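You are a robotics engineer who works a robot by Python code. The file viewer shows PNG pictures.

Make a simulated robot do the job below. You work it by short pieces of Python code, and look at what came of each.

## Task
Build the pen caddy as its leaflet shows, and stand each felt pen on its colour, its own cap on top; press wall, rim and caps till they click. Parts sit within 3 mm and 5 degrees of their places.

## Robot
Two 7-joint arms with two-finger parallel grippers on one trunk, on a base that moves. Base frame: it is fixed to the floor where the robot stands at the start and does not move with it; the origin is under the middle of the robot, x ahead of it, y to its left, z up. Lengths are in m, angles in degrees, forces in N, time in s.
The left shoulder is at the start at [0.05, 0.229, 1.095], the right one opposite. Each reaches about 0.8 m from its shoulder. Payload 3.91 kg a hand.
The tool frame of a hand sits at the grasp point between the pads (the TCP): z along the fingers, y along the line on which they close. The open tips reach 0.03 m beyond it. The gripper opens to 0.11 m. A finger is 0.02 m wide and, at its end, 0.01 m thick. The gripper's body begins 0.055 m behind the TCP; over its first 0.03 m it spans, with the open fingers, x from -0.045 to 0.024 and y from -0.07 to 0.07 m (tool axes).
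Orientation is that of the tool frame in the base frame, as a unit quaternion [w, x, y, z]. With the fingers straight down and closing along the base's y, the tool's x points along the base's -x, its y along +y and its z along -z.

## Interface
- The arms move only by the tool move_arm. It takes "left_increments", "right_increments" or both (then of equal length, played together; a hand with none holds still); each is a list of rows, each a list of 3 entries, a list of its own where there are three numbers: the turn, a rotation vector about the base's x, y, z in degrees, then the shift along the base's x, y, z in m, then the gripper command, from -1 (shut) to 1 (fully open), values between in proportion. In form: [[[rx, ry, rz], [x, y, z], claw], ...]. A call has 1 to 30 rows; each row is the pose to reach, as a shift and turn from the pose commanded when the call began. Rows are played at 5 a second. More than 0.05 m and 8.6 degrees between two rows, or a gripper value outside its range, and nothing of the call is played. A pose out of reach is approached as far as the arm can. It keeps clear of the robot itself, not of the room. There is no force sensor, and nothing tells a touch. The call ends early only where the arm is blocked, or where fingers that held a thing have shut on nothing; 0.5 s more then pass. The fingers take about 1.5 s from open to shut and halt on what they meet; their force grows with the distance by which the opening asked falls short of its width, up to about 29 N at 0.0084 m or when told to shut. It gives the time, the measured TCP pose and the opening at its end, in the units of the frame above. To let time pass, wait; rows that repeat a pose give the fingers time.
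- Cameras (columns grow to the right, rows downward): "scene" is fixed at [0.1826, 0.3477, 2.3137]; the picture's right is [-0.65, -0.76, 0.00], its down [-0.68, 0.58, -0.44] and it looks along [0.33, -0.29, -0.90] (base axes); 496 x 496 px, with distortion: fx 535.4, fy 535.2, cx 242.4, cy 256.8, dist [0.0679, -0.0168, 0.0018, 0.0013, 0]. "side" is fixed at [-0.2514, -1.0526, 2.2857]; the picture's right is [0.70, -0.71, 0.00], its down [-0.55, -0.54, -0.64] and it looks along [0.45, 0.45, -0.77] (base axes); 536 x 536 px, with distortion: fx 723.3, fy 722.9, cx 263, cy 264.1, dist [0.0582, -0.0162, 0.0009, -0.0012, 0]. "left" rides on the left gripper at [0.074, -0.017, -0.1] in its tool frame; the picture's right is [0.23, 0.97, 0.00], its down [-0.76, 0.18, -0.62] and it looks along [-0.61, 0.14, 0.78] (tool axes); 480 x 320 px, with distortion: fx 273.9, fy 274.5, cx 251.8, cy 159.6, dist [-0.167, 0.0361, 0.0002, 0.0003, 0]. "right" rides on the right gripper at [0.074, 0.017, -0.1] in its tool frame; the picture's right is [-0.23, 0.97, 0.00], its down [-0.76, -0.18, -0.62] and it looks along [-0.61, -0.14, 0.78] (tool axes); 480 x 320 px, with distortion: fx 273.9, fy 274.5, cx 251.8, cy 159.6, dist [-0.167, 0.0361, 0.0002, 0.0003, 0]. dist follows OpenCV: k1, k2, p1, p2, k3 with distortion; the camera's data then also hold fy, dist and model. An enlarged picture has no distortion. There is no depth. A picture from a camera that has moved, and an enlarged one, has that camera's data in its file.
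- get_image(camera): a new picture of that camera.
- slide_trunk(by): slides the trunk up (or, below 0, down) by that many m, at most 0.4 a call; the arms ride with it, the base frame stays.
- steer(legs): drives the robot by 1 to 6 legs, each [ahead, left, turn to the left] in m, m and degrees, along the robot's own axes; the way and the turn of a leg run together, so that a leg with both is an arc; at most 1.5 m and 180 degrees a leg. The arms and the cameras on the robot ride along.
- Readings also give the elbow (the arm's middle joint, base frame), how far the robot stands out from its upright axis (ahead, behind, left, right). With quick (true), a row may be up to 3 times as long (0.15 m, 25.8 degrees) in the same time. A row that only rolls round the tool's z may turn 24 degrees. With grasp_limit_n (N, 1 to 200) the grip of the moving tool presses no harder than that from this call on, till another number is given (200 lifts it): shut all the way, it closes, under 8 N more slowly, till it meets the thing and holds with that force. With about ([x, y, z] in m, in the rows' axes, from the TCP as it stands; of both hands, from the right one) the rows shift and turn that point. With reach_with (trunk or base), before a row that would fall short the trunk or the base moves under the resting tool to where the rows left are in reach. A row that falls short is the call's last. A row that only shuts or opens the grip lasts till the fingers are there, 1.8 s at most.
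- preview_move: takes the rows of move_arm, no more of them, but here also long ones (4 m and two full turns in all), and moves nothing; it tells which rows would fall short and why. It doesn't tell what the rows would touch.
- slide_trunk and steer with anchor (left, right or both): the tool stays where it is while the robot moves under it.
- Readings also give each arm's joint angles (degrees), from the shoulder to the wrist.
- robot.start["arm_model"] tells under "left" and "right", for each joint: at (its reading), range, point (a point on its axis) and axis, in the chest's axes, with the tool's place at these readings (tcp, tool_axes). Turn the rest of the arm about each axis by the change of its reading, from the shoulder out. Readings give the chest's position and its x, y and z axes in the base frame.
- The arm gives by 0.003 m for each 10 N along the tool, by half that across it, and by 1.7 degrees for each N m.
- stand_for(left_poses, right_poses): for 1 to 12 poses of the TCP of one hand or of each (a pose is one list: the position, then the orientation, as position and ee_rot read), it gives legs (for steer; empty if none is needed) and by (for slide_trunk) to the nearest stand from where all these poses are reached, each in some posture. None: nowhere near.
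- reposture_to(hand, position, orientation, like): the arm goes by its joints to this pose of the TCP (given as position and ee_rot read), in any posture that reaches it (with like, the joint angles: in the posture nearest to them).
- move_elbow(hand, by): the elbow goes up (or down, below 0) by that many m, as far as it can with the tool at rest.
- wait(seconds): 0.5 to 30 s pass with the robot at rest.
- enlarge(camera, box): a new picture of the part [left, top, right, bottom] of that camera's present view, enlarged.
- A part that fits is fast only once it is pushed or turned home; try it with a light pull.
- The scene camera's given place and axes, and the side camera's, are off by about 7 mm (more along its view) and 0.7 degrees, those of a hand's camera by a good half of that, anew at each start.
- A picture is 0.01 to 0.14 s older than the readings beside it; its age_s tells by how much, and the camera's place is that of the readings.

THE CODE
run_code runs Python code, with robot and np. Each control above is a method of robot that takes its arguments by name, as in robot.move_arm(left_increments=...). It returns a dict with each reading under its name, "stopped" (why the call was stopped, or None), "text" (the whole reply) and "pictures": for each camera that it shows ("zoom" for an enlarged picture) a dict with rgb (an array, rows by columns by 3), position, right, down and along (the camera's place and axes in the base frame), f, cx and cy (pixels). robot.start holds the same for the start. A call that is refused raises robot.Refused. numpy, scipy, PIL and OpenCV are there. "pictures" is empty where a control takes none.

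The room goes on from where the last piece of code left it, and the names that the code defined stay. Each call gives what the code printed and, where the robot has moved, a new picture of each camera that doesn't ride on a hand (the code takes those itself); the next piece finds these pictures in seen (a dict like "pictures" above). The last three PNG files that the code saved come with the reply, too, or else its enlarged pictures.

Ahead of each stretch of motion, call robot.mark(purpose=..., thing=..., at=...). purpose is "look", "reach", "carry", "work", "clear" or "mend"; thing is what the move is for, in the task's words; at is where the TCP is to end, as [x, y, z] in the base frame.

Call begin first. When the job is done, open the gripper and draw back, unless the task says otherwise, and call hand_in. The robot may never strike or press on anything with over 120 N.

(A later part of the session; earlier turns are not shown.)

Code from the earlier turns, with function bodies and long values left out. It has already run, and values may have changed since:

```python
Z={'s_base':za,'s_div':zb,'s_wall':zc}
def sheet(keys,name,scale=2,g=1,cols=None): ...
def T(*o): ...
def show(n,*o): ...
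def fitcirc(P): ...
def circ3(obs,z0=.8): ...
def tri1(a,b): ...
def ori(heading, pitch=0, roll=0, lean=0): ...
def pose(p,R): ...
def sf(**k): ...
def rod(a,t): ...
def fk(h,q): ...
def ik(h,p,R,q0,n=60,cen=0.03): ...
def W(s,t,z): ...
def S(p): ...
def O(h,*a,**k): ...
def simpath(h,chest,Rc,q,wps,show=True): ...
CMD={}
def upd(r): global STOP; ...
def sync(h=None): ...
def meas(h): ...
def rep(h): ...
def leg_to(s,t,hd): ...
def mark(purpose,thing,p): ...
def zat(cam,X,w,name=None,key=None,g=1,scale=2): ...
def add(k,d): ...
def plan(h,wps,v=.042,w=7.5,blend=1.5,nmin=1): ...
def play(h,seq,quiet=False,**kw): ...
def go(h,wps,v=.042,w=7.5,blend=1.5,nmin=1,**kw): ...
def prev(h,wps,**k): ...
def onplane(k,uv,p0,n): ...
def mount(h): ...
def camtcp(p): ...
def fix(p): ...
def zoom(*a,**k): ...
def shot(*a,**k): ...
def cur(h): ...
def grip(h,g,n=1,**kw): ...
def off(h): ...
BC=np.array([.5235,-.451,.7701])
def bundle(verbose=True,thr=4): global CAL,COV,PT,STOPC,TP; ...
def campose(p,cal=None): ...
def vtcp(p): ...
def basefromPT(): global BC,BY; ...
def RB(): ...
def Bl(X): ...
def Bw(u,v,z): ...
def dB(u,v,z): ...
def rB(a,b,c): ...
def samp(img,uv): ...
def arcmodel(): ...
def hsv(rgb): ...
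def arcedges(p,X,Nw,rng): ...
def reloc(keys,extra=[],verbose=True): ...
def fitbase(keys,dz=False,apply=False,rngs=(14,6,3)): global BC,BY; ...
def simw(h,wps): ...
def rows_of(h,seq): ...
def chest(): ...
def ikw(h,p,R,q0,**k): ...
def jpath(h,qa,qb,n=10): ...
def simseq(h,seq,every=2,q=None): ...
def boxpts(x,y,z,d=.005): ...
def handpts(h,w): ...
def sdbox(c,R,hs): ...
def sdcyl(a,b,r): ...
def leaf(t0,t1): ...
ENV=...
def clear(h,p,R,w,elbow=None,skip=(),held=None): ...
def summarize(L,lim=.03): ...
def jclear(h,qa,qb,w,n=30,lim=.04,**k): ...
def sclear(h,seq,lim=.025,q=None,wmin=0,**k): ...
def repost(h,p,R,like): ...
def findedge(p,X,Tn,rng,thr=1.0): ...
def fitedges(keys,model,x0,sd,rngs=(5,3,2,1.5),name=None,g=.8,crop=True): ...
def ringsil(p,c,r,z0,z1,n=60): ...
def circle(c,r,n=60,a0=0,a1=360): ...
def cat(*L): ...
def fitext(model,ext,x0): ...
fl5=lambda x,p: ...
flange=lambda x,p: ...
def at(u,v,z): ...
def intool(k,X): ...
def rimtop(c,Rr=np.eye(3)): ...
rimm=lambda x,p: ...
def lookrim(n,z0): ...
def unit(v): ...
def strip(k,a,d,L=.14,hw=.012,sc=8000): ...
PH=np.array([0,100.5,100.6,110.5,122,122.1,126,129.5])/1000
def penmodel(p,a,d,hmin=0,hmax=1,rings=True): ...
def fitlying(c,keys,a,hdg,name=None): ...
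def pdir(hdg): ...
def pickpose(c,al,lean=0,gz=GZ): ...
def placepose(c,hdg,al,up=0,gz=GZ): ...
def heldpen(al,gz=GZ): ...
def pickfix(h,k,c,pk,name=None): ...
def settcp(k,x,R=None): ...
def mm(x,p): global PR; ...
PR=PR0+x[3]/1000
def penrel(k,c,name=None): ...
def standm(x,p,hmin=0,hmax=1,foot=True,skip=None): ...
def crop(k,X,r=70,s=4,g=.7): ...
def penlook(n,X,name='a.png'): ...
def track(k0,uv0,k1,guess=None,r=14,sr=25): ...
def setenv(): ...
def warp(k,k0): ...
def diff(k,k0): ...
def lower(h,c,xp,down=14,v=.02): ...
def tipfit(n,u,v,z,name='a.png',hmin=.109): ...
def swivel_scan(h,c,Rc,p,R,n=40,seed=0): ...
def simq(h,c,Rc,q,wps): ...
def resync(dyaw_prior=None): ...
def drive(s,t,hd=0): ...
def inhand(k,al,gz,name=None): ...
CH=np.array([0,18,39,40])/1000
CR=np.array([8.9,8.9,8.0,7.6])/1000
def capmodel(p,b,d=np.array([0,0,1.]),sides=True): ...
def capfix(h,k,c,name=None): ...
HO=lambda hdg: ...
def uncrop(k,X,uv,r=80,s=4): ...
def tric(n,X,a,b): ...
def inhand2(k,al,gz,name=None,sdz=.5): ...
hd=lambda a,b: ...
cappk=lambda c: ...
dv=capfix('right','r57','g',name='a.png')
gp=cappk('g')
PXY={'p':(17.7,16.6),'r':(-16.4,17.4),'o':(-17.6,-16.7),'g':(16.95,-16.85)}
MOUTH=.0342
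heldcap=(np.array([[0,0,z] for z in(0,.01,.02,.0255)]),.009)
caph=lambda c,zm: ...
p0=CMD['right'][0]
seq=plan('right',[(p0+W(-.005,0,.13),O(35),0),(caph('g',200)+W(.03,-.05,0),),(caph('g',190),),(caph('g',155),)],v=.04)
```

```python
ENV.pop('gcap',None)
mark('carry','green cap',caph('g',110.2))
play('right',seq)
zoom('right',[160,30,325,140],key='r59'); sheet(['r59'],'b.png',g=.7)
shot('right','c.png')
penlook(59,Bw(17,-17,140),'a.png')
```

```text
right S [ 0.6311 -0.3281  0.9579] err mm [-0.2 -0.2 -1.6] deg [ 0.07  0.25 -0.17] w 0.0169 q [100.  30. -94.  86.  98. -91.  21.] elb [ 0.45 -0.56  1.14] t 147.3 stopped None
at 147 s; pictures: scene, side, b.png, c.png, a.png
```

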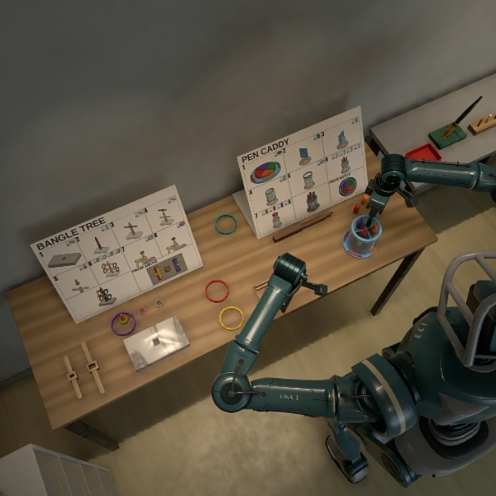

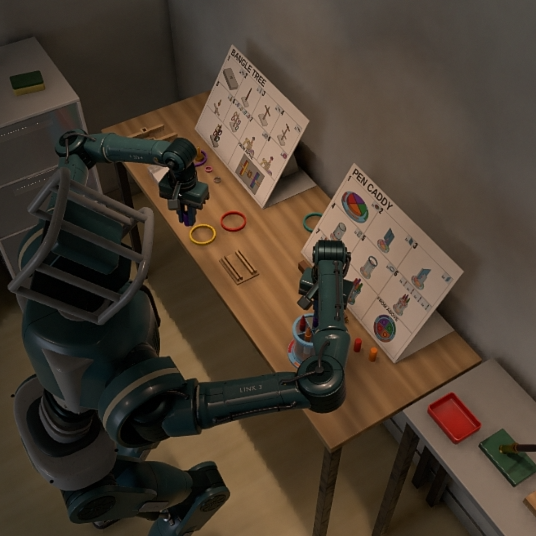

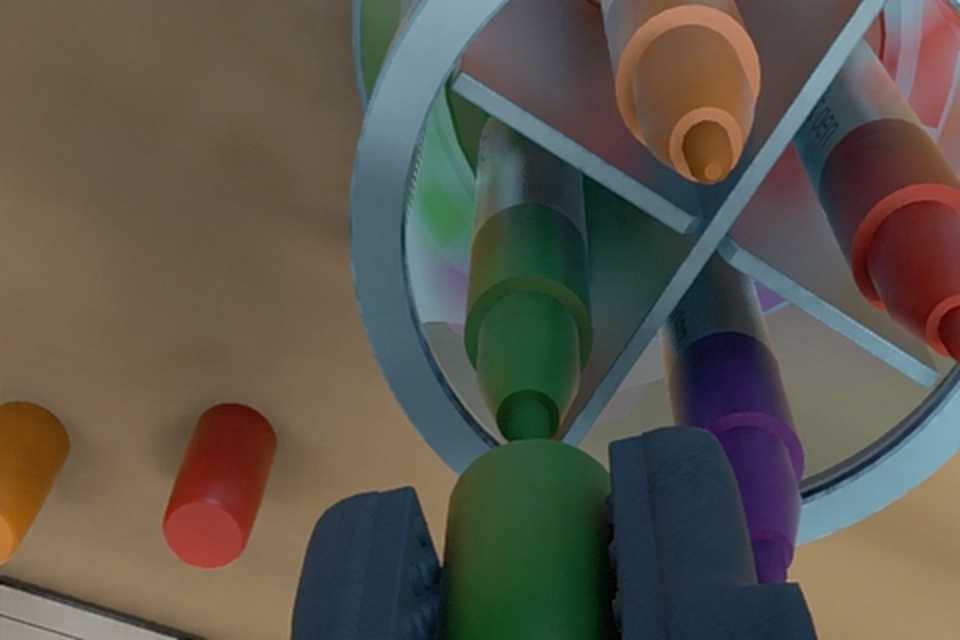

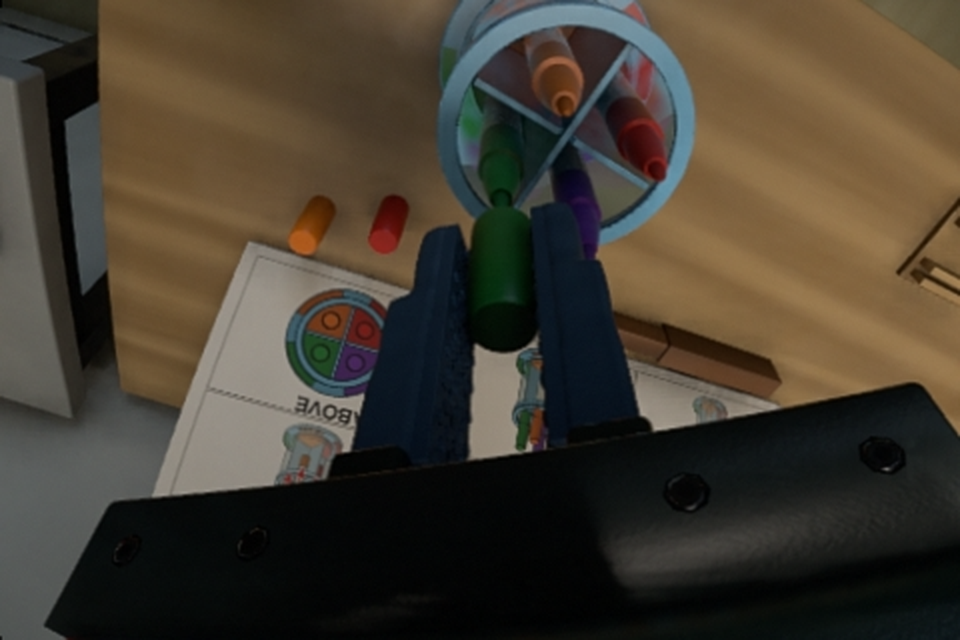

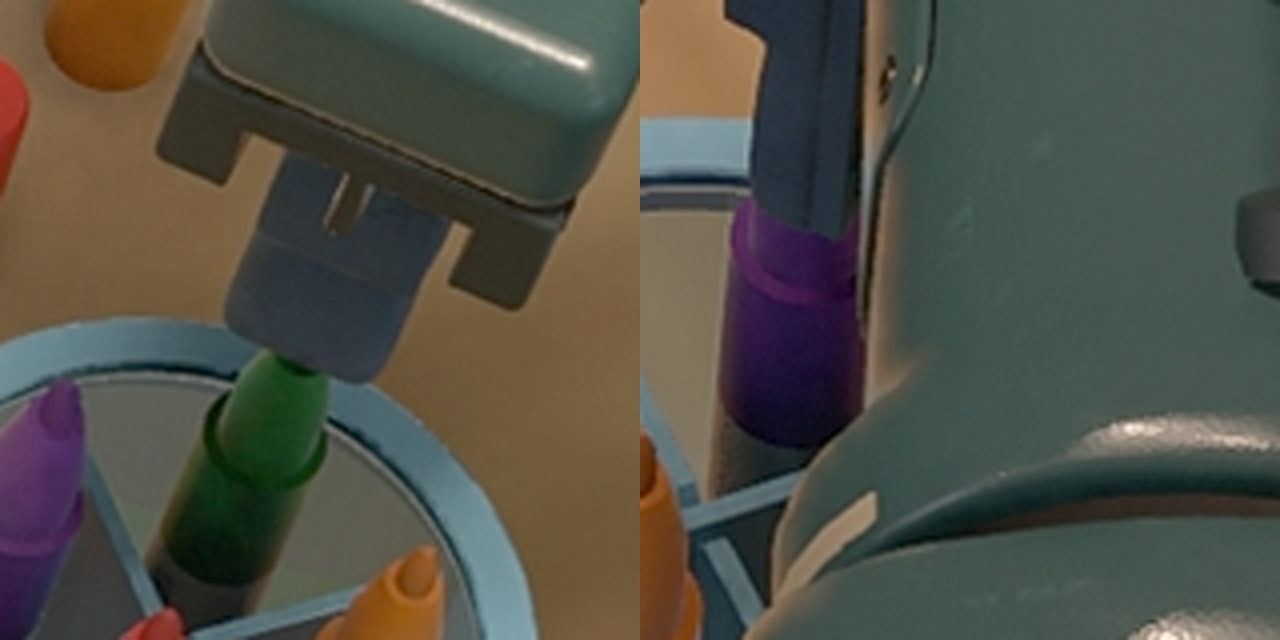

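```python
def ringm(cn,r,a0=0,a1=360,n=24):
    t=np.radians(np.linspace(a0,a1,n,endpoint=False))[:,None]; ex,ey=RB()[:,0],RB()[:,1]
    return cn+r*(np.cos(t)*ex+np.sin(t)*ey),-np.sin(t)*ex+np.cos(t)*ey
def hidden(p,X):
    xt,Rt=vtcp(p); o=(campose(p)[0]-xt)@Rt; Y=(X-xt)@Rt; m=np.zeros(len(X),bool)
    for s in np.linspace(.2,1,60):
        Q=o+(Y-o)*s; m|=((abs(Q[:,0])<.013)&(abs(Q[:,1])<.024)&(Q[:,2]<.029))|((np.hypot(Q[:,0],Q[:,1])<.0105)&(Q[:,2]<.0355))
    return m
BARE=set('prog')
def capin(k,z=None,name=None):
    xt,Rt=vtcp(Z[k]); z=MOUTH*1000 if z is None else z
    def m(x,p):
        X,T=capmodel(p,xt+Rt@x/1000,-Rt[:,2],sides=False); return X[1:12],T[1:12]
    return fitedges([k],m,[0,0,z],[2,1,.05],rngs=(4,2,1.2,.8),name=name,g=.6)
def capalign(h,k,c,name='a.png'):
    settcp(k,CMD[h][0]); xt,Rt=vtcp(Z[k]); p=Z[k]
    A=[ringm(Bw(0,0,97.2),.046,n=48)]+[ringm(Bw(*PXY[b],110.2),.008,n=14) for b in BARE]+[penmodel(p,Bw(*PXY[c],9.7),np.array([0,0,1.]),.08,.118)]
    X=np.vstack([a[0] for a in A]); T=np.vstack([a[1] for a in A]); m=~hidden(p,X); X,T=X[m],T[m]
    x=fitedges([k],lambda x,p:(X+dB(*x),T),[0,0,0],[3,3,3],rngs=(4,2.5,1.5,1),name=name,g=.6)
    ci=capin(k,name='b.png'); mo=Bl(xt+Rt@ci/1000)-x
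    print('mouth in caddy frame',mo.round(2),'offset to pen',(np.array(PXY[c])-mo[:2]).round(2),'tool z',(RB().T@Rt[:,2]).round(4))
    return mo
zoom('right',[170,0,365,130],key='r59b')
mo=capalign('right','r59b','g')
```

```text
fit [-0.18 -0.87  1.96] n [88] inl 76
fit [-0.38 -0.06 34.2 ] n [11] inl 11
mouth in caddy frame [ 17.3  -15.68 153.04] offset to pen [-0.35 -1.17] tool z [-0.004  0.002 -1.   ]
at 147 s; pictures: a.png, b.png
```

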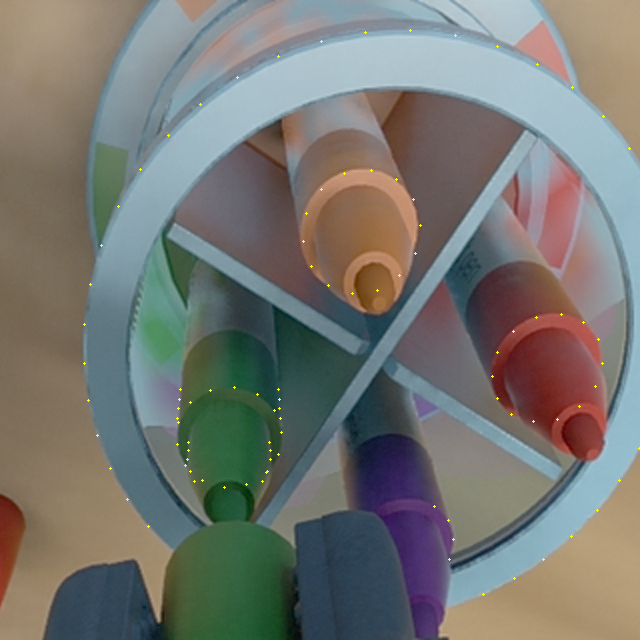

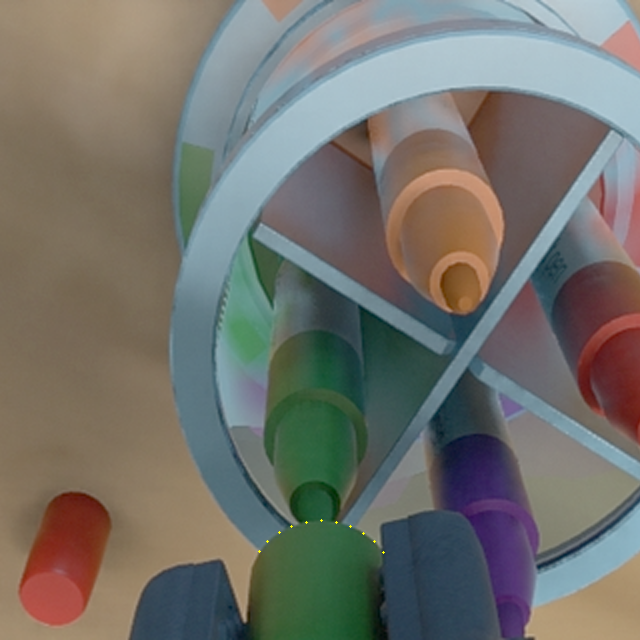

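```python
def fingx(h,k,c,name='a.png'):
    p0,R,_=CMD[h]; p=Z[k]; sg=np.sign((campose(p)[0]-p0)@R[:,1]); zs=np.linspace(.002,.024,8)
    def m(x,p):
        P=np.array([[x[0]/1000+s*x[1]/1000,sg*.012,z] for s in(-1,1) for z in zs]); return p0+P@R.T,np.tile(R[:,2],(len(P),1))
    x=fitedges([k],m,[0,10],[3,1],rngs=(4,3,2,1.5),name=name,g=.6)
    y=fitedges([k],lambda x,p: penmodel(p,Bw(*PXY[c],9.7)+x[0]/1000*R[:,0],np.array([0,0,1.]),.07,.1,rings=False),[0],[2],rngs=(3,2,1.5))
    off=(p0-Bw(*PXY[c],0))@R[:,0]*1000+x[0]-y[0]; print('finger centre minus pen along tool x',round(off,2),'tool x in caddy',(RB().T@R[:,0]).round(2)); return off
fingx('right','s59','g')
print('hand cam: mouth minus pen along tool x,y',(dB(*(mo[:2]-PXY['g']),0)@CMD['right'][1]*1000).round(2))
```

```text
fit [-0.82 10.72] n [16] inl 15
fit [-0.79] n [10] inl 7
finger centre minus pen along tool x -0.03 tool x in caddy [-0.7  -0.71  0.  ]
hand cam: mouth minus pen along tool x,y [-1.08  0.58  0.  ]
at 147 s; pictures: a.png
```

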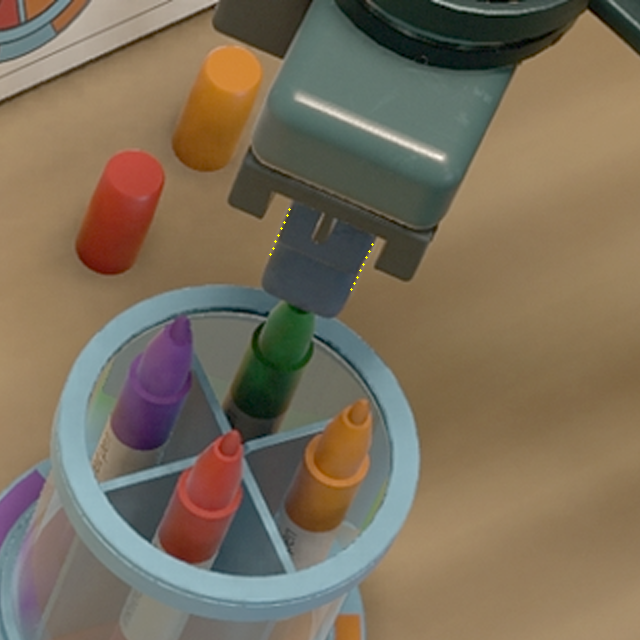

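```python
p,R,_=CMD['right']
cor=(R[:,0]*.7-R[:,1]*.58)/1000
go('right',[(p+cor+[0,0,-.010],R),(p+cor+[0,0,-.028],R)],v=.012,blend=.6)
zoom('right',[170,0,365,130],key='r60'); mo=capalign('right','r60','g')
print('hand cam: mouth minus pen along tool x,y',(dB(*(mo[:2]-PXY['g']),0)@R*1000).round(2))
zat('scene',BC+[0,0,.07],83,key='s60'); fingx('right','s60','g','b.png')
```

```text
right S [ 0.6283 -0.3284  0.9308] err mm [-2.5  1.  -0.7] deg [ 0.07  0.25 -0.17] w 0.0169 q [ 97.  30. -95.  87.  96. -89.  22.] elb [ 0.45 -0.57  1.12] t 148.6 stopped None
fit [ 0.65 -1.32  0.43] n [65] inl 63
fit [-0.36 -0.08 34.2 ] n [11] inl 11
mouth in caddy frame [ 16.45 -16.22 126.57] offset to pen [ 0.5  -0.63] tool z [-0.0024  0.0006 -1.    ]
hand cam: mouth minus pen along tool x,y [-0.1  0.8  0. ]
fit [-0.66 10.78] n [13] inl 13
fit [-0.66] n [12] inl 6
finger centre minus pen along tool x 0.7 tool x in caddy [-0.7  -0.71  0.  ]
at 149 s; pictures: scene, side, a.png, b.png
```

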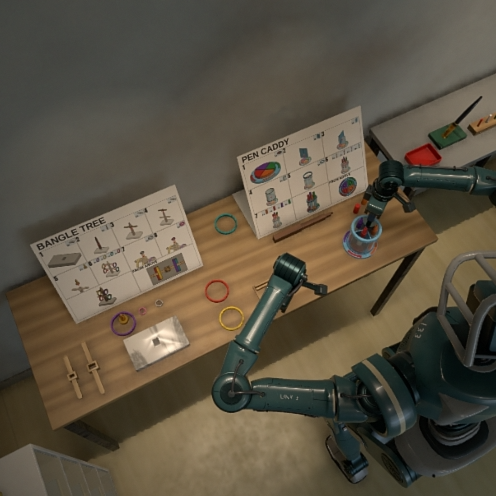

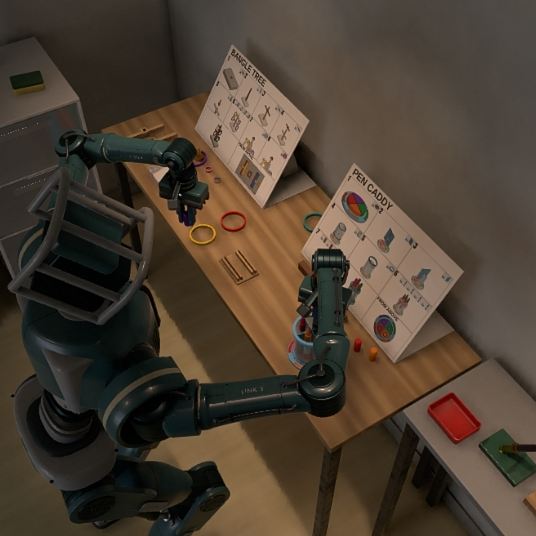

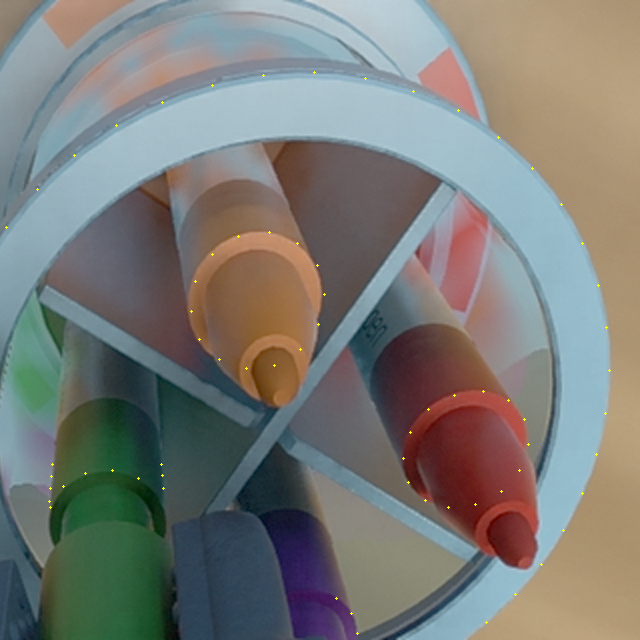

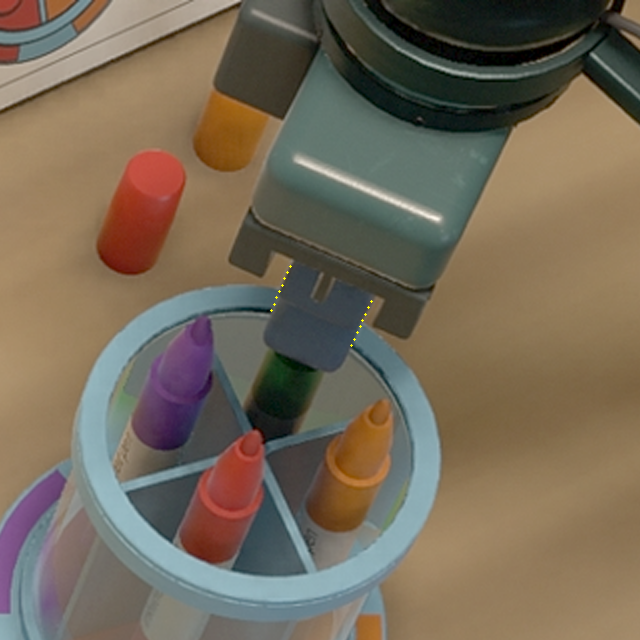

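```python
CBOX={'right':[211,80,292,134],'left':[211,78,292,132]}
def capclose(h,k,c,mo,name='a.png',top=.1005):
    zoom(h,CBOX[h],key=k); settcp(k,CMD[h][0]); xt,Rt=vtcp(Z[k]); p=Z[k]; ci=capin(k); M=xt+Rt@ci/1000
    foot=M-dB(*(mo-np.r_[PXY[c],9.7])); up=np.array([0,0,1.])
    A=[ringm(foot+.1005*up,.00797,n=24),penmodel(p,foot,up,.07,.1)]
    X=np.vstack([a[0] for a in A]); T=np.vstack([a[1] for a in A]); m=~hidden(p,X); X,T=X[m],T[m]
    x=fitedges([k],lambda x,p:(X+Rt[:,:2]@x/1000,T),[0,0],[2,2],rngs=(5,3,2,1.2),name=name,g=.55)
    off=(M-foot-(M-foot)[2]*up)@Rt[:,:2]*1000-x; print('mouth minus pen (tool x,y)',off.round(2)); return off
off=capclose('right','r60c','g',mo)
```

```text
fit [-0.45  0.02 34.2 ] n [10] inl 10
fit [-0.17 -0.01] n [22] inl 19
mouth minus pen (tool x,y) [0.08 0.81]
at 149 s; pictures: a.png
```

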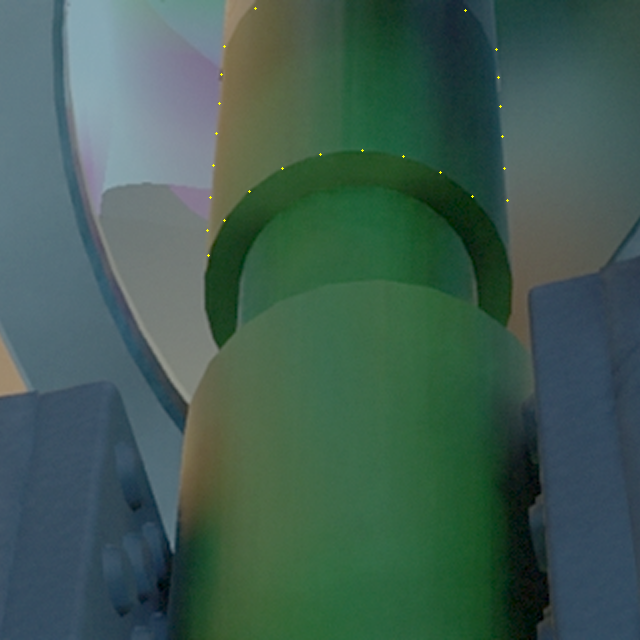

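```python
p,R,_=CMD['right']
cor=-(R[:,:2]@off)/1000; dz=(mo[2]-110.2)/1000
go('right',[(p+cor+[0,0,-.003],R),(p+cor+[0,0,-dz],R)],v=.005,blend=.6)
seat=CMD['right'][0].copy()
zoom('right',[170,0,365,130],key='r61'); BARE=set('pro'); mo=capalign('right','r61','g')
zoom('right',CBOX['right'],key='r61c'); sheet(['r61c'],'b.png',g=.55)
```

```text
right S [ 0.6308 -0.33    0.9162] err mm [-0.8 -0.5  1.1] deg [ 0.07  0.25 -0.17] w 0.0169 q [ 95.  31. -96.  87.  95. -88.  22.] elb [ 0.45 -0.57  1.12] t 150.2 stopped None
fit [ 0.4  -0.84 -0.15] n [49] inl 43
fit [-0.53 -0.28 34.2 ] n [3] inl 3
mouth in caddy frame [ 17.55 -17.19 110.78] offset to pen [-0.6   0.34] tool z [-0.0038  0.002  -1.    ]
at 150 s; pictures: scene, side, a.png, b.png
```

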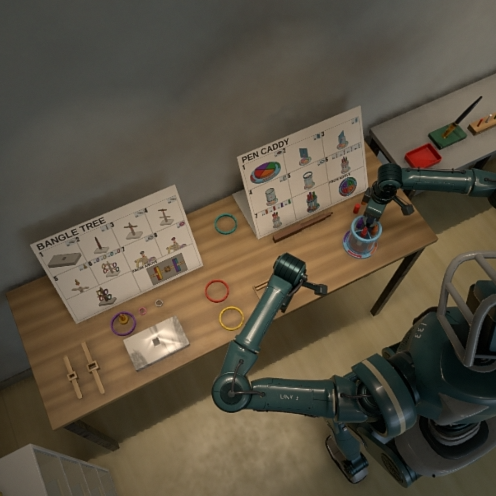

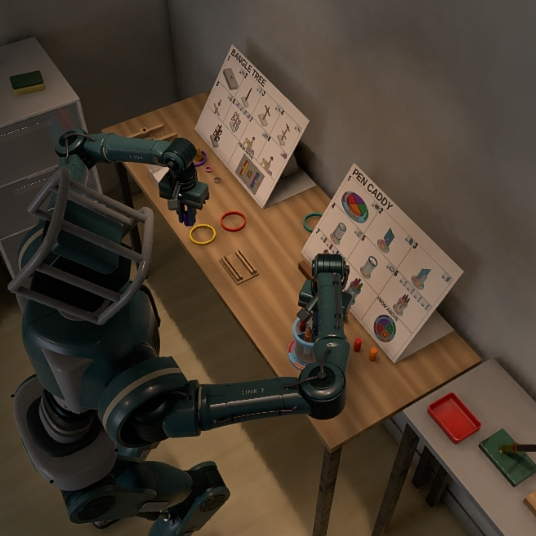

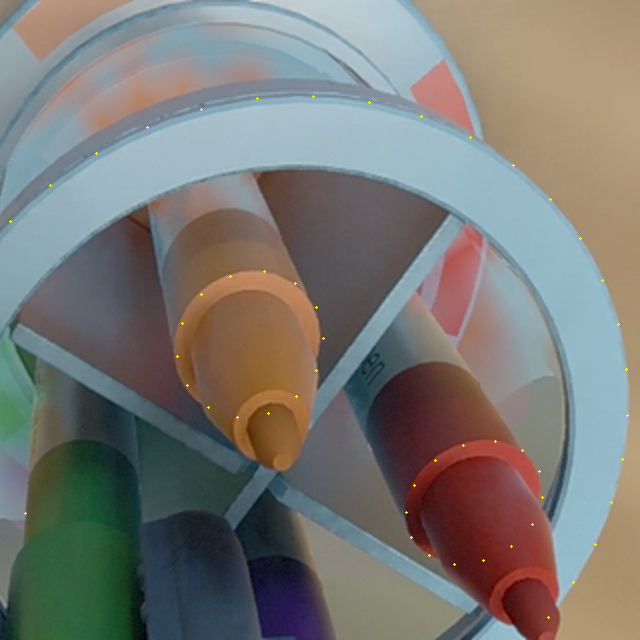

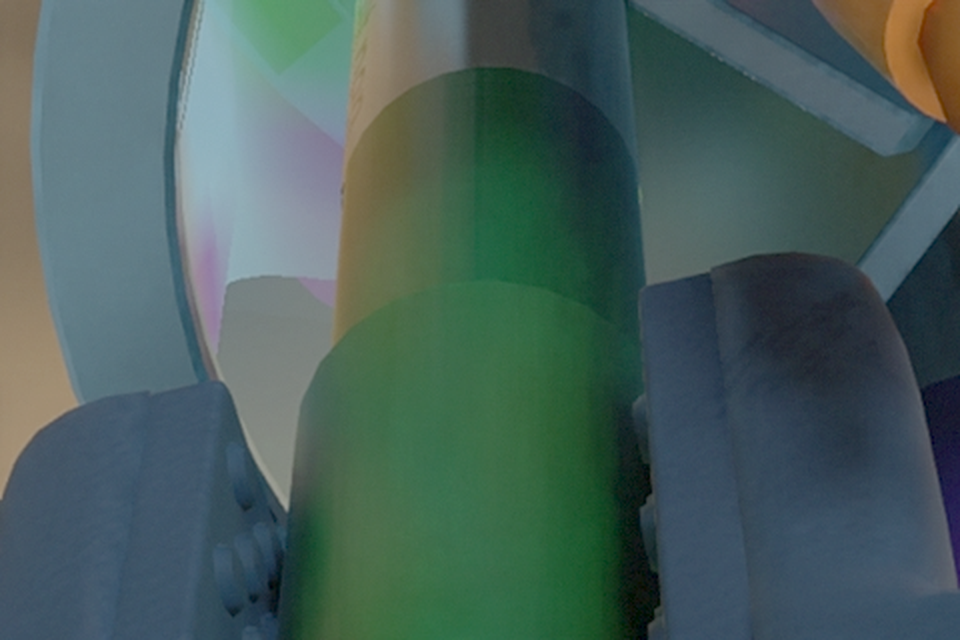

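```python
R=CMD['right'][1]
mark('work','press the green cap till it clicks',seat-[0,0,.007])
go('right',[(seat+dB(-.3,.2,-7),R)],v=.003)
zoom('right',[170,0,365,130],key='r62'); mo=capalign('right','r62','g')
zoom('right',CBOX['right'],key='r62c'); sheet(['r61c','r62c'],'b.png',g=.55,scale=1,cols=2)
```

```text
right S [ 0.6308 -0.3291  0.9135] err mm [-0.4  0.1  5.4] deg [ 0.11  0.02 -0.17] w 0.0169 q [ 95.  30. -95.  87.  95. -87.  22.] elb [ 0.45 -0.57  1.11] t 151.2 stopped None
fit [ 0.16 -1.69 -2.29] n [30] inl 21
fit [ 1.2  -0.46 34.2 ] n [2] inl 2
mouth in caddy frame [ 16.49 -17.5  105.92] offset to pen [0.46 0.65] tool z [-0.0009  0.0014 -1.    ]
at 151 s; pictures: scene, side, a.png, b.png
```

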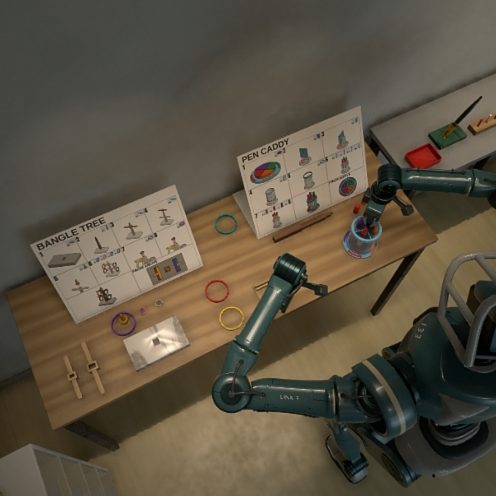

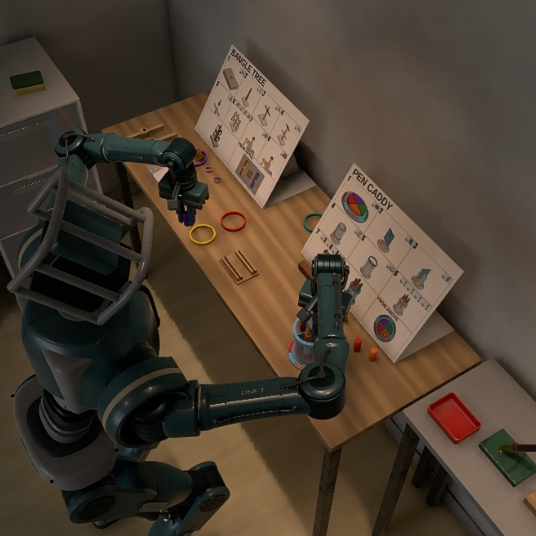

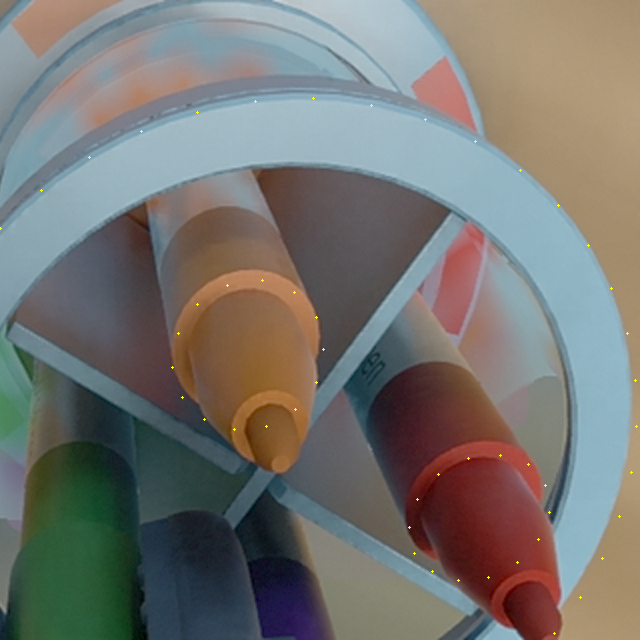

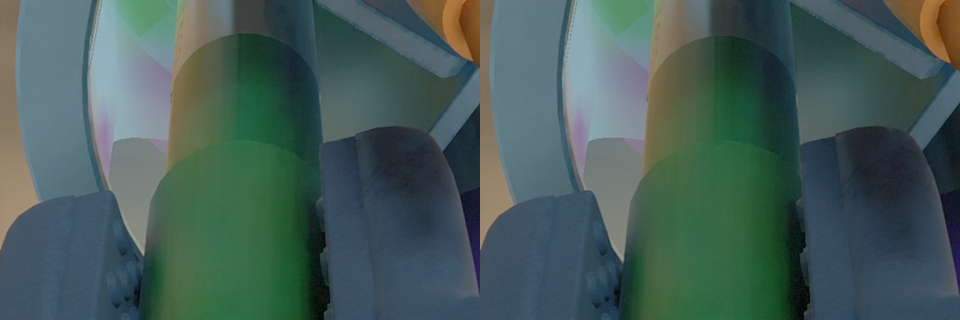

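```python
mark('work','light pull on the green cap',seat+[0,0,.004])
go('right',[(seat+dB(-.3,.2,4),R)],v=.005)
zoom('right',[170,0,365,130],key='r63'); mo=capalign('right','r63','g')
zoom('right',CBOX['right'],key='r63c'); sheet(['r61c','r62c','r63c'],'b.png',g=.55,scale=1,cols=2)
zat('scene',BC+[0,0,.07],83,'c.png',key='s63')
```

```text
right S [ 0.6309 -0.3308  0.9189] err mm [-0.7 -1.6 -0.2] deg [-0.04  0.23 -0.06] w 0.0169 q [ 96.  30. -95.  87.  95. -88.  22.] elb [ 0.45 -0.57  1.12] t 152.5 stopped None
fit [-0.06 -1.26 -0.9 ] n [50] inl 48
fit [ 0.88 -0.4  34.2 ] n [2] inl 2
mouth in caddy frame [ 16.79 -17.74 115.53] offset to pen [0.16 0.89] tool z [-0.004  -0.0008 -1.    ]
at 153 s; pictures: scene, side, a.png, b.png, c.png
```

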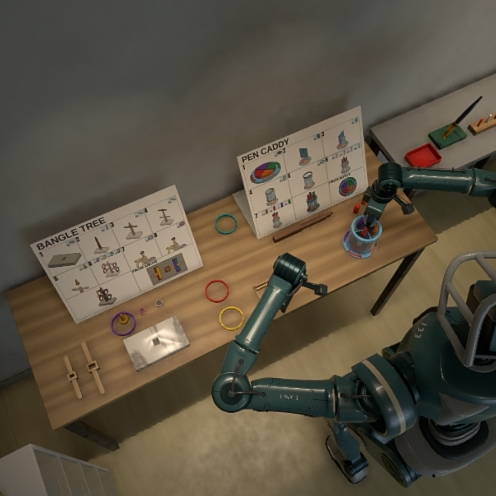

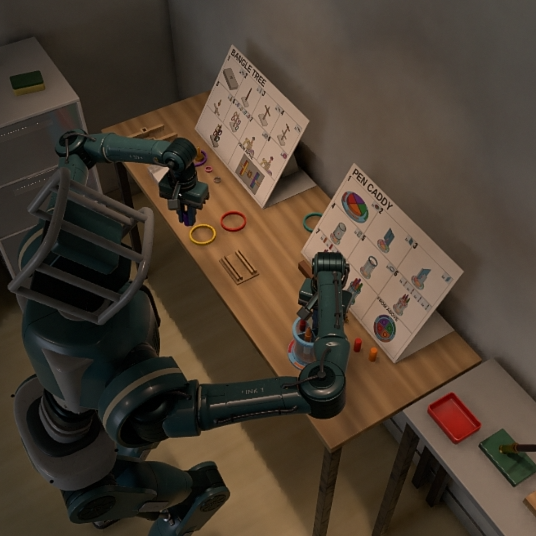

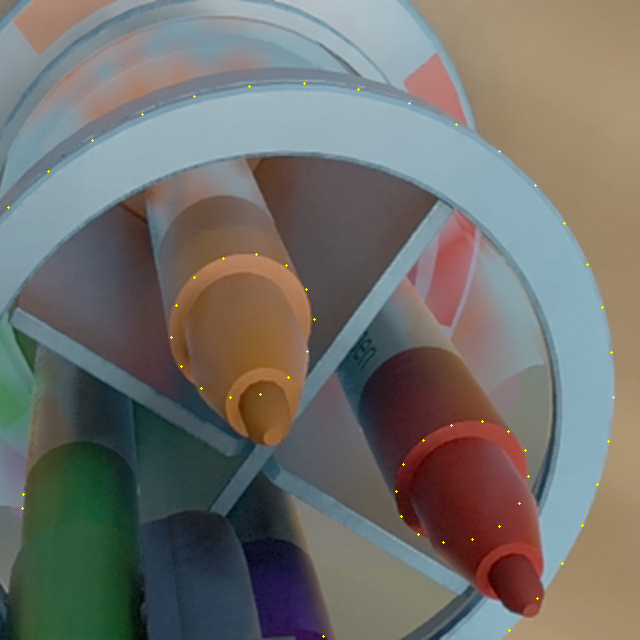

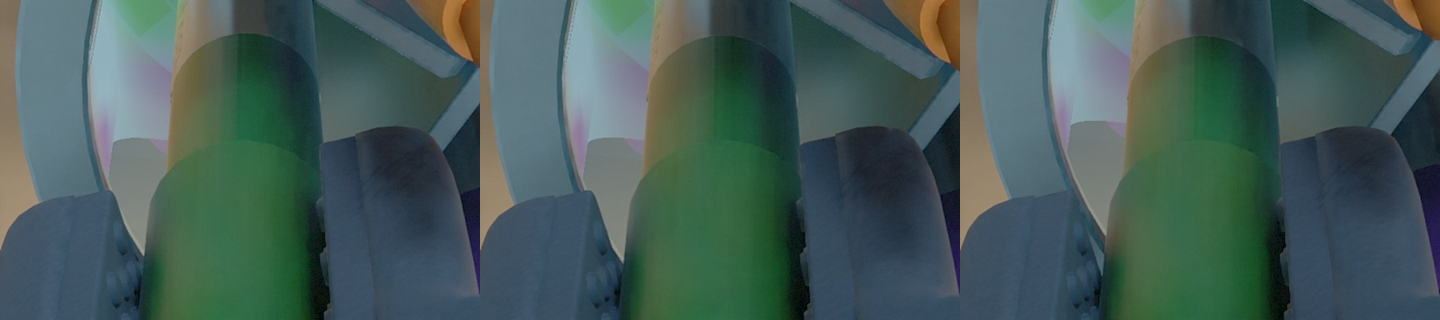

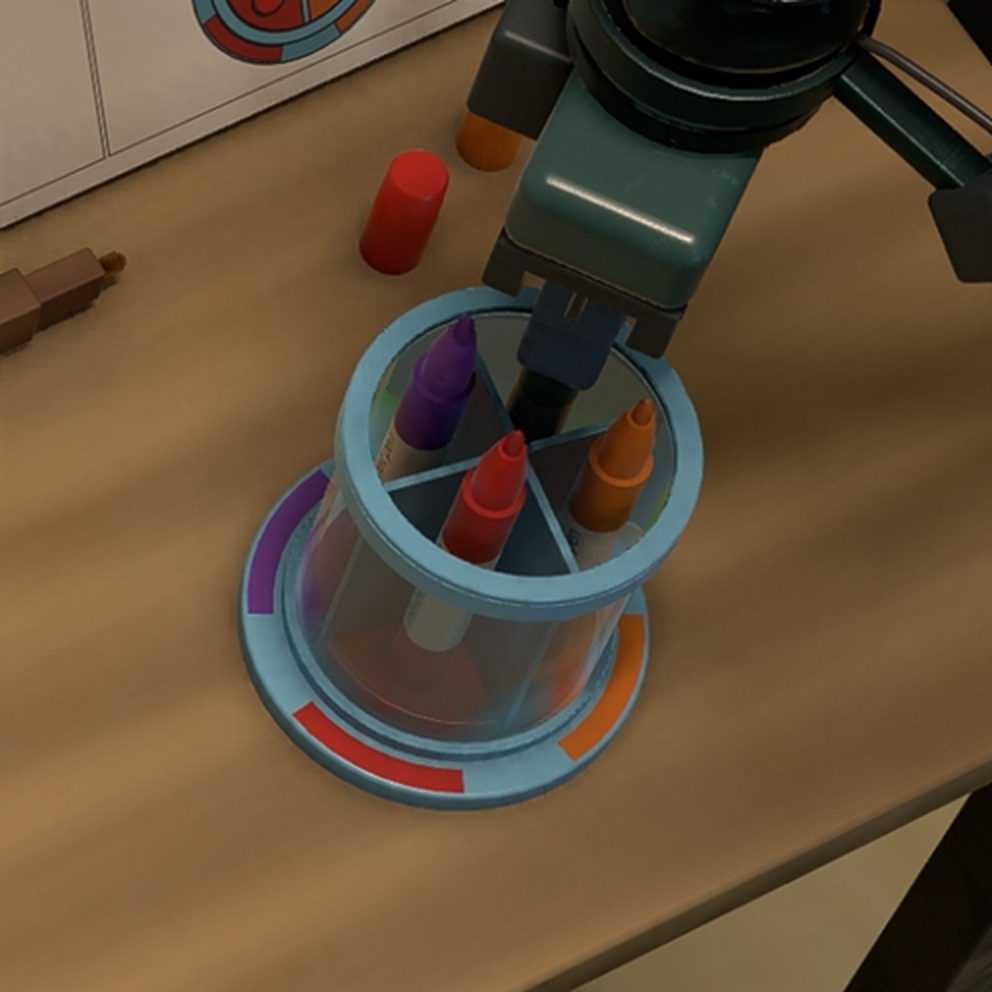

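```python
CI={}
def capalign(h,k,c,name='a.png',dz=0,own=True):
    settcp(k,CMD[h][0]+[0,0,dz/1000]); xt,Rt=vtcp(Z[k]); p=Z[k]
    A=[ringm(Bw(0,0,97.2),.046,n=48)]+[ringm(Bw(*PXY[b],110.2),.008,n=14) for b in BARE]
    if own: A+=[penmodel(p,Bw(*PXY[c],9.7),np.array([0,0,1.]),.08,.118)]
    X=np.vstack([a[0] for a in A]); T=np.vstack([a[1] for a in A]); m=~hidden(p,X); X,T=X[m],T[m]
    x=fitedges([k],lambda x,p:(X+dB(*x),T),X0[h],[3,3,3],rngs=(4,2.5,1.5,1),name=name,g=.6)
    if c not in CI: CI[c]=capin(k,name='b.png')
    mo=Bl(xt+Rt@CI[c]/1000)-x
    print('mouth in caddy frame',mo.round(2),'mouth minus pen (tool x,y)',(dB(*(mo[:2]-PXY[c]),0)@Rt*1000).round(2)[:2],'tool z',(RB().T@Rt[:,2]).round(4))
    return mo
X0={'right':[0,-1,0],'left':[0,0,0]}
CI['g']=np.array([-.4,0,34.2])
mark('carry','green felt pen with its cap',seat)
go('right',[(seat+dB(-.3,0,-1.0),R)],v=.004)
zoom('right',CBOX['right'],key='r64c'); zoom('right',[170,0,365,130],key='r64'); mo=capalign('right','r64','g')
if mo[2]<111.2:
    mark('clear','green cap',seat+[0,0,.06])
    grip('right',.026)
    zoom('right',CBOX['right'],key='r65c'); sheet(['r64c','r65c'],'b.png',g=.55,scale=1,cols=2)
    zoom('right',[150,20,360,180],'c.png',key='r65',g=.6)
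```

```text
right S [ 0.6308 -0.3296  0.9143] err mm [-0.4 -0.2  0.2] deg [ 0.07  0.25 -0.06] w 0.0169 q [ 95.  30. -95.  87.  95. -88.  22.] elb [ 0.45 -0.57  1.12] t 153.3 stopped None
fit [ 0.11 -1.51 -0.14] n [48] inl 44
mouth in caddy frame [ 17.27 -16.44 109.77] mouth minus pen (tool x,y) [-0.51  0.06] tool z [-0.0031  0.0012 -1.    ]
right S [ 0.6322 -0.3303  0.9135] err mm [ 0.8 -1.2 -0.6] deg [ 0.07  0.25 -0.06] w 0.0261 q [ 95.  30. -95.  87.  95. -88.  22.] elb [ 0.45 -0.57  1.12] t 153.9 stopped None
at 154 s; pictures: scene, side, a.png, b.png, c.png
```

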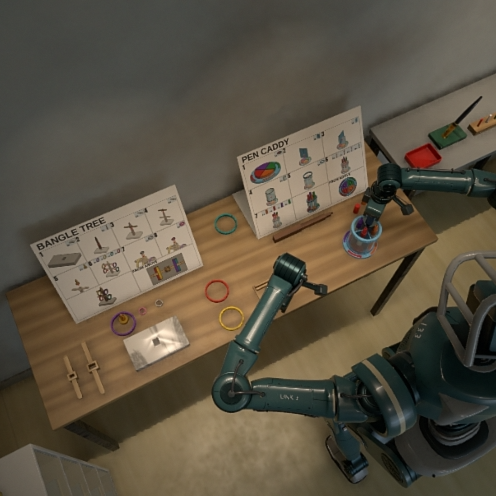

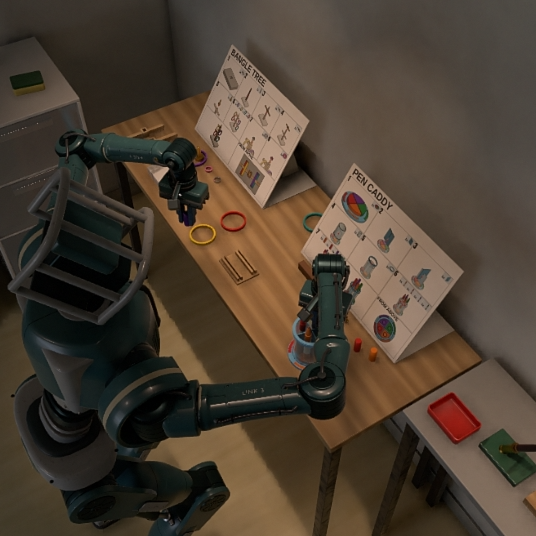

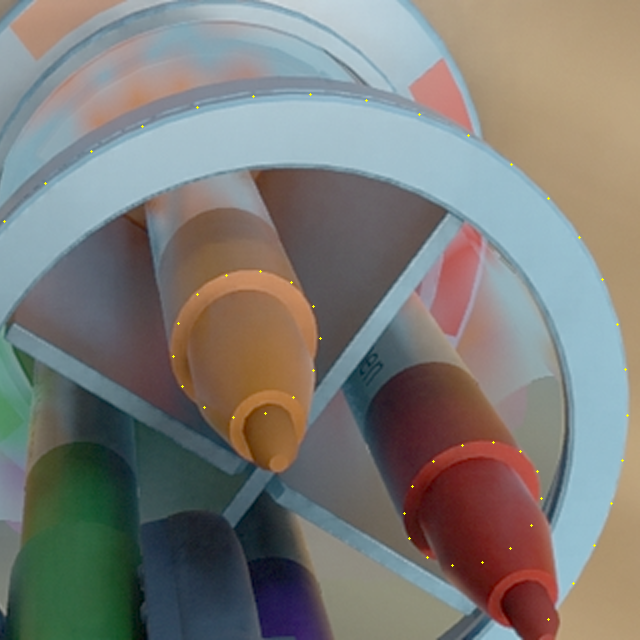

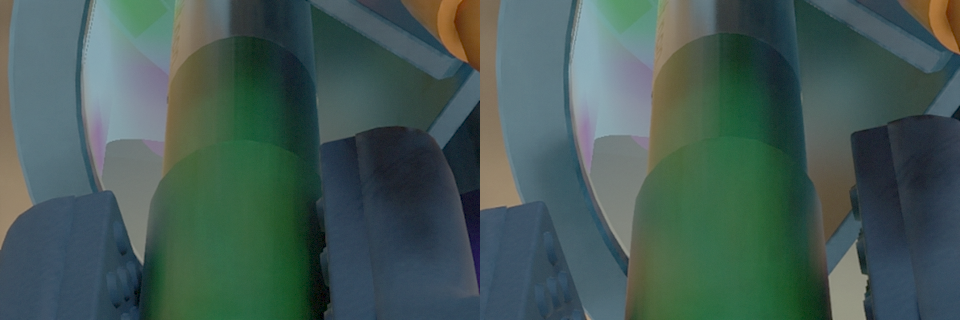

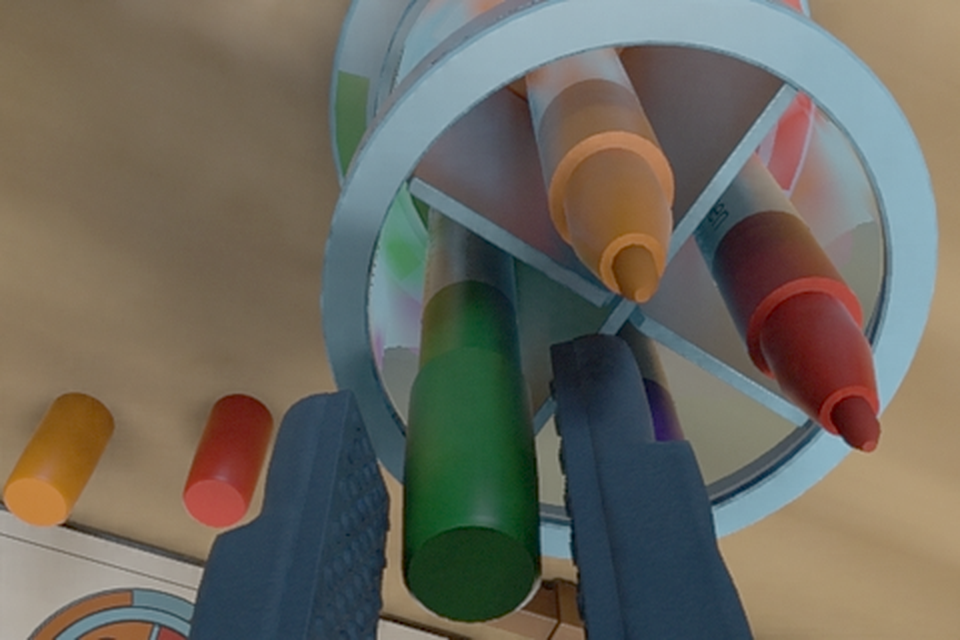

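```python
ENV['gstand']=sdcyl(Bw(*PXY['g'],90),Bw(*PXY['g'],150.5),.009)
p,R,_=CMD['right']
rp=cappk('r')
seq1=plan('right',[(p+[0,0,.05],R)],v=.018)
for hg in (55,60,65,70):
    sq=plan('right',[(p+[0,0,.05],R),(p+W(.01,0,.065),R),(rp+[0,0,.175],O(hg),.03),(rp+[0,0,.04],O(hg),.03)],v=.02)
    print(hg); q=sclear('right',sq[3:]+[(rp+[0,0,.02],O(hg),.03),(rp,O(hg),.029)],lim=.035,skip=('rcap','table'))
```

```text
55
end q [ 81.  19. -93.  52.  87. -80. -21.] worst ik 0.0
   ('finger', 'leaf1') 25.3 mm at 15/15
   ('finger', 'ocap') 8.4 mm at 15/15
   ('finger', 'pstand') 32.0 mm at 0/15
   ('finger', 'gstand') 21.1 mm at 0/15
   ('finger', 'ostand') 33.2 mm at 0/15
   ('body', 'caddy') 14.9 mm at 15/15
   ('body', 'gstand') 29.7 mm at 11/15
60
end q [ 81.  19. -93.  52.  87. -80. -26.] worst ik 0.0
   ('finger', 'leaf1') 24.9 mm at 15/15
   ('finger', 'ocap') 10.1 mm at 15/15
   ('finger', 'pstand') 32.0 mm at 0/15
   ('finger', 'gstand') 21.1 mm at 0/15
   ('finger', 'ostand') 33.2 mm at 0/15
   ('body', 'caddy') 16.1 mm at 15/15
   ('body', 'gstand') 31.4 mm at 11/15
65
end q [ 81.  19. -93.  52.  87. -80. -31.] worst ik 0.0
   ('finger', 'leaf1') 24.7 mm at 15/15
   ('finger', 'ocap') 12.2 mm at 15/15
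   ('finger', 'pstand') 32.0 mm at 0/15
   ('finger', 'gstand') 21.1 mm at 0/15
   ('finger', 'ostand') 33.2 mm at 0/15
   ('body', 'leaf1') 34.7 mm at 15/15
   ('body', 'caddy') 16.3 mm at 15/15
   ('body', 'gstand') 32.6 mm at 11/15
70
end q [ 81.  19. -93.  52.  87. -80. -36.] worst ik 0.0
   ('finger', 'leaf1') 24.7 mm at 15/15
   ('finger', 'ocap') 14.5 mm at 15/15
   ('finger', 'pstand') 32.6 mm at 0/15
   ('finger', 'gstand') 21.8 mm at 0/15
   ('finger', 'ostand') 33.9 mm at 0/15
   ('body', 'leaf1') 34.6 mm at 15/15
   ('body', 'caddy') 15.7 mm at 15/15
   ('body', 'gstand') 33.1 mm at 11/15
at 154 s; pictures: none, as the robot has not moved
```

```python
play('right',seq1)
mark('reach','red cap',rp)
seq=plan('right',[(p+W(.012,-.003,.064),R),(rp+[0,0,.165],O(65),.03),(rp+[0,0,.045],O(65),.03)],v=.032)
sclear('right',seq,lim=.035,skip=('table',))
play('right',seq)
zat('right',rp-[0,0,.015],96,key='r66'); dv=capfix('right','r66','r',name='a.png')
zat('scene',BC+[0,0,.07],83,'b.png',key='s66'); shot('right','c.png')
fitbase(['s66'])
```

```text
right S [ 0.6319 -0.3301  0.9638] err mm [ 0.5 -1.  -0.3] deg [ 0.07  0.25 -0.06] w 0.0261 q [100.  30. -94.  86.  99. -92.  21.] elb [ 0.45 -0.57  1.14] t 155.4 stopped None
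end q [ 86.  20. -95.  55.  90. -83. -29.] worst ik 0.0
   ('finger', 'rcap') 13.2 mm at 9/9
   ('finger', 'ocap') 18.7 mm at 9/9
   ('finger', 'pstand') 31.7 mm at 0/9
   ('finger', 'gstand') 20.8 mm at 0/9
   ('finger', 'ostand') 32.9 mm at 0/9
   ('body', 'caddy') 33.2 mm at 9/9
   ('body', 'gstand') 32.6 mm at 8/9
right S [ 0.7251 -0.361   0.841 ] err mm [ 1.  -1.1 -0.4] deg [-0.15  0.31 -0.12] w 0.0291 q [ 86.  20. -95.  55.  91. -83. -30.] elb [ 0.47 -0.52  1.07] t 157.9 stopped None
fit [-1.16 -0.6  -0.1 ] n [46] inl 41
cap [-0.9852 -0.8561 -0.0955]
base shift (u,v,z) mm [0.2  0.05 0.  ] yaw 0.07 n [69] med px 0.25
at 158 s; pictures: scene, side, a.png, b.png, c.png
```

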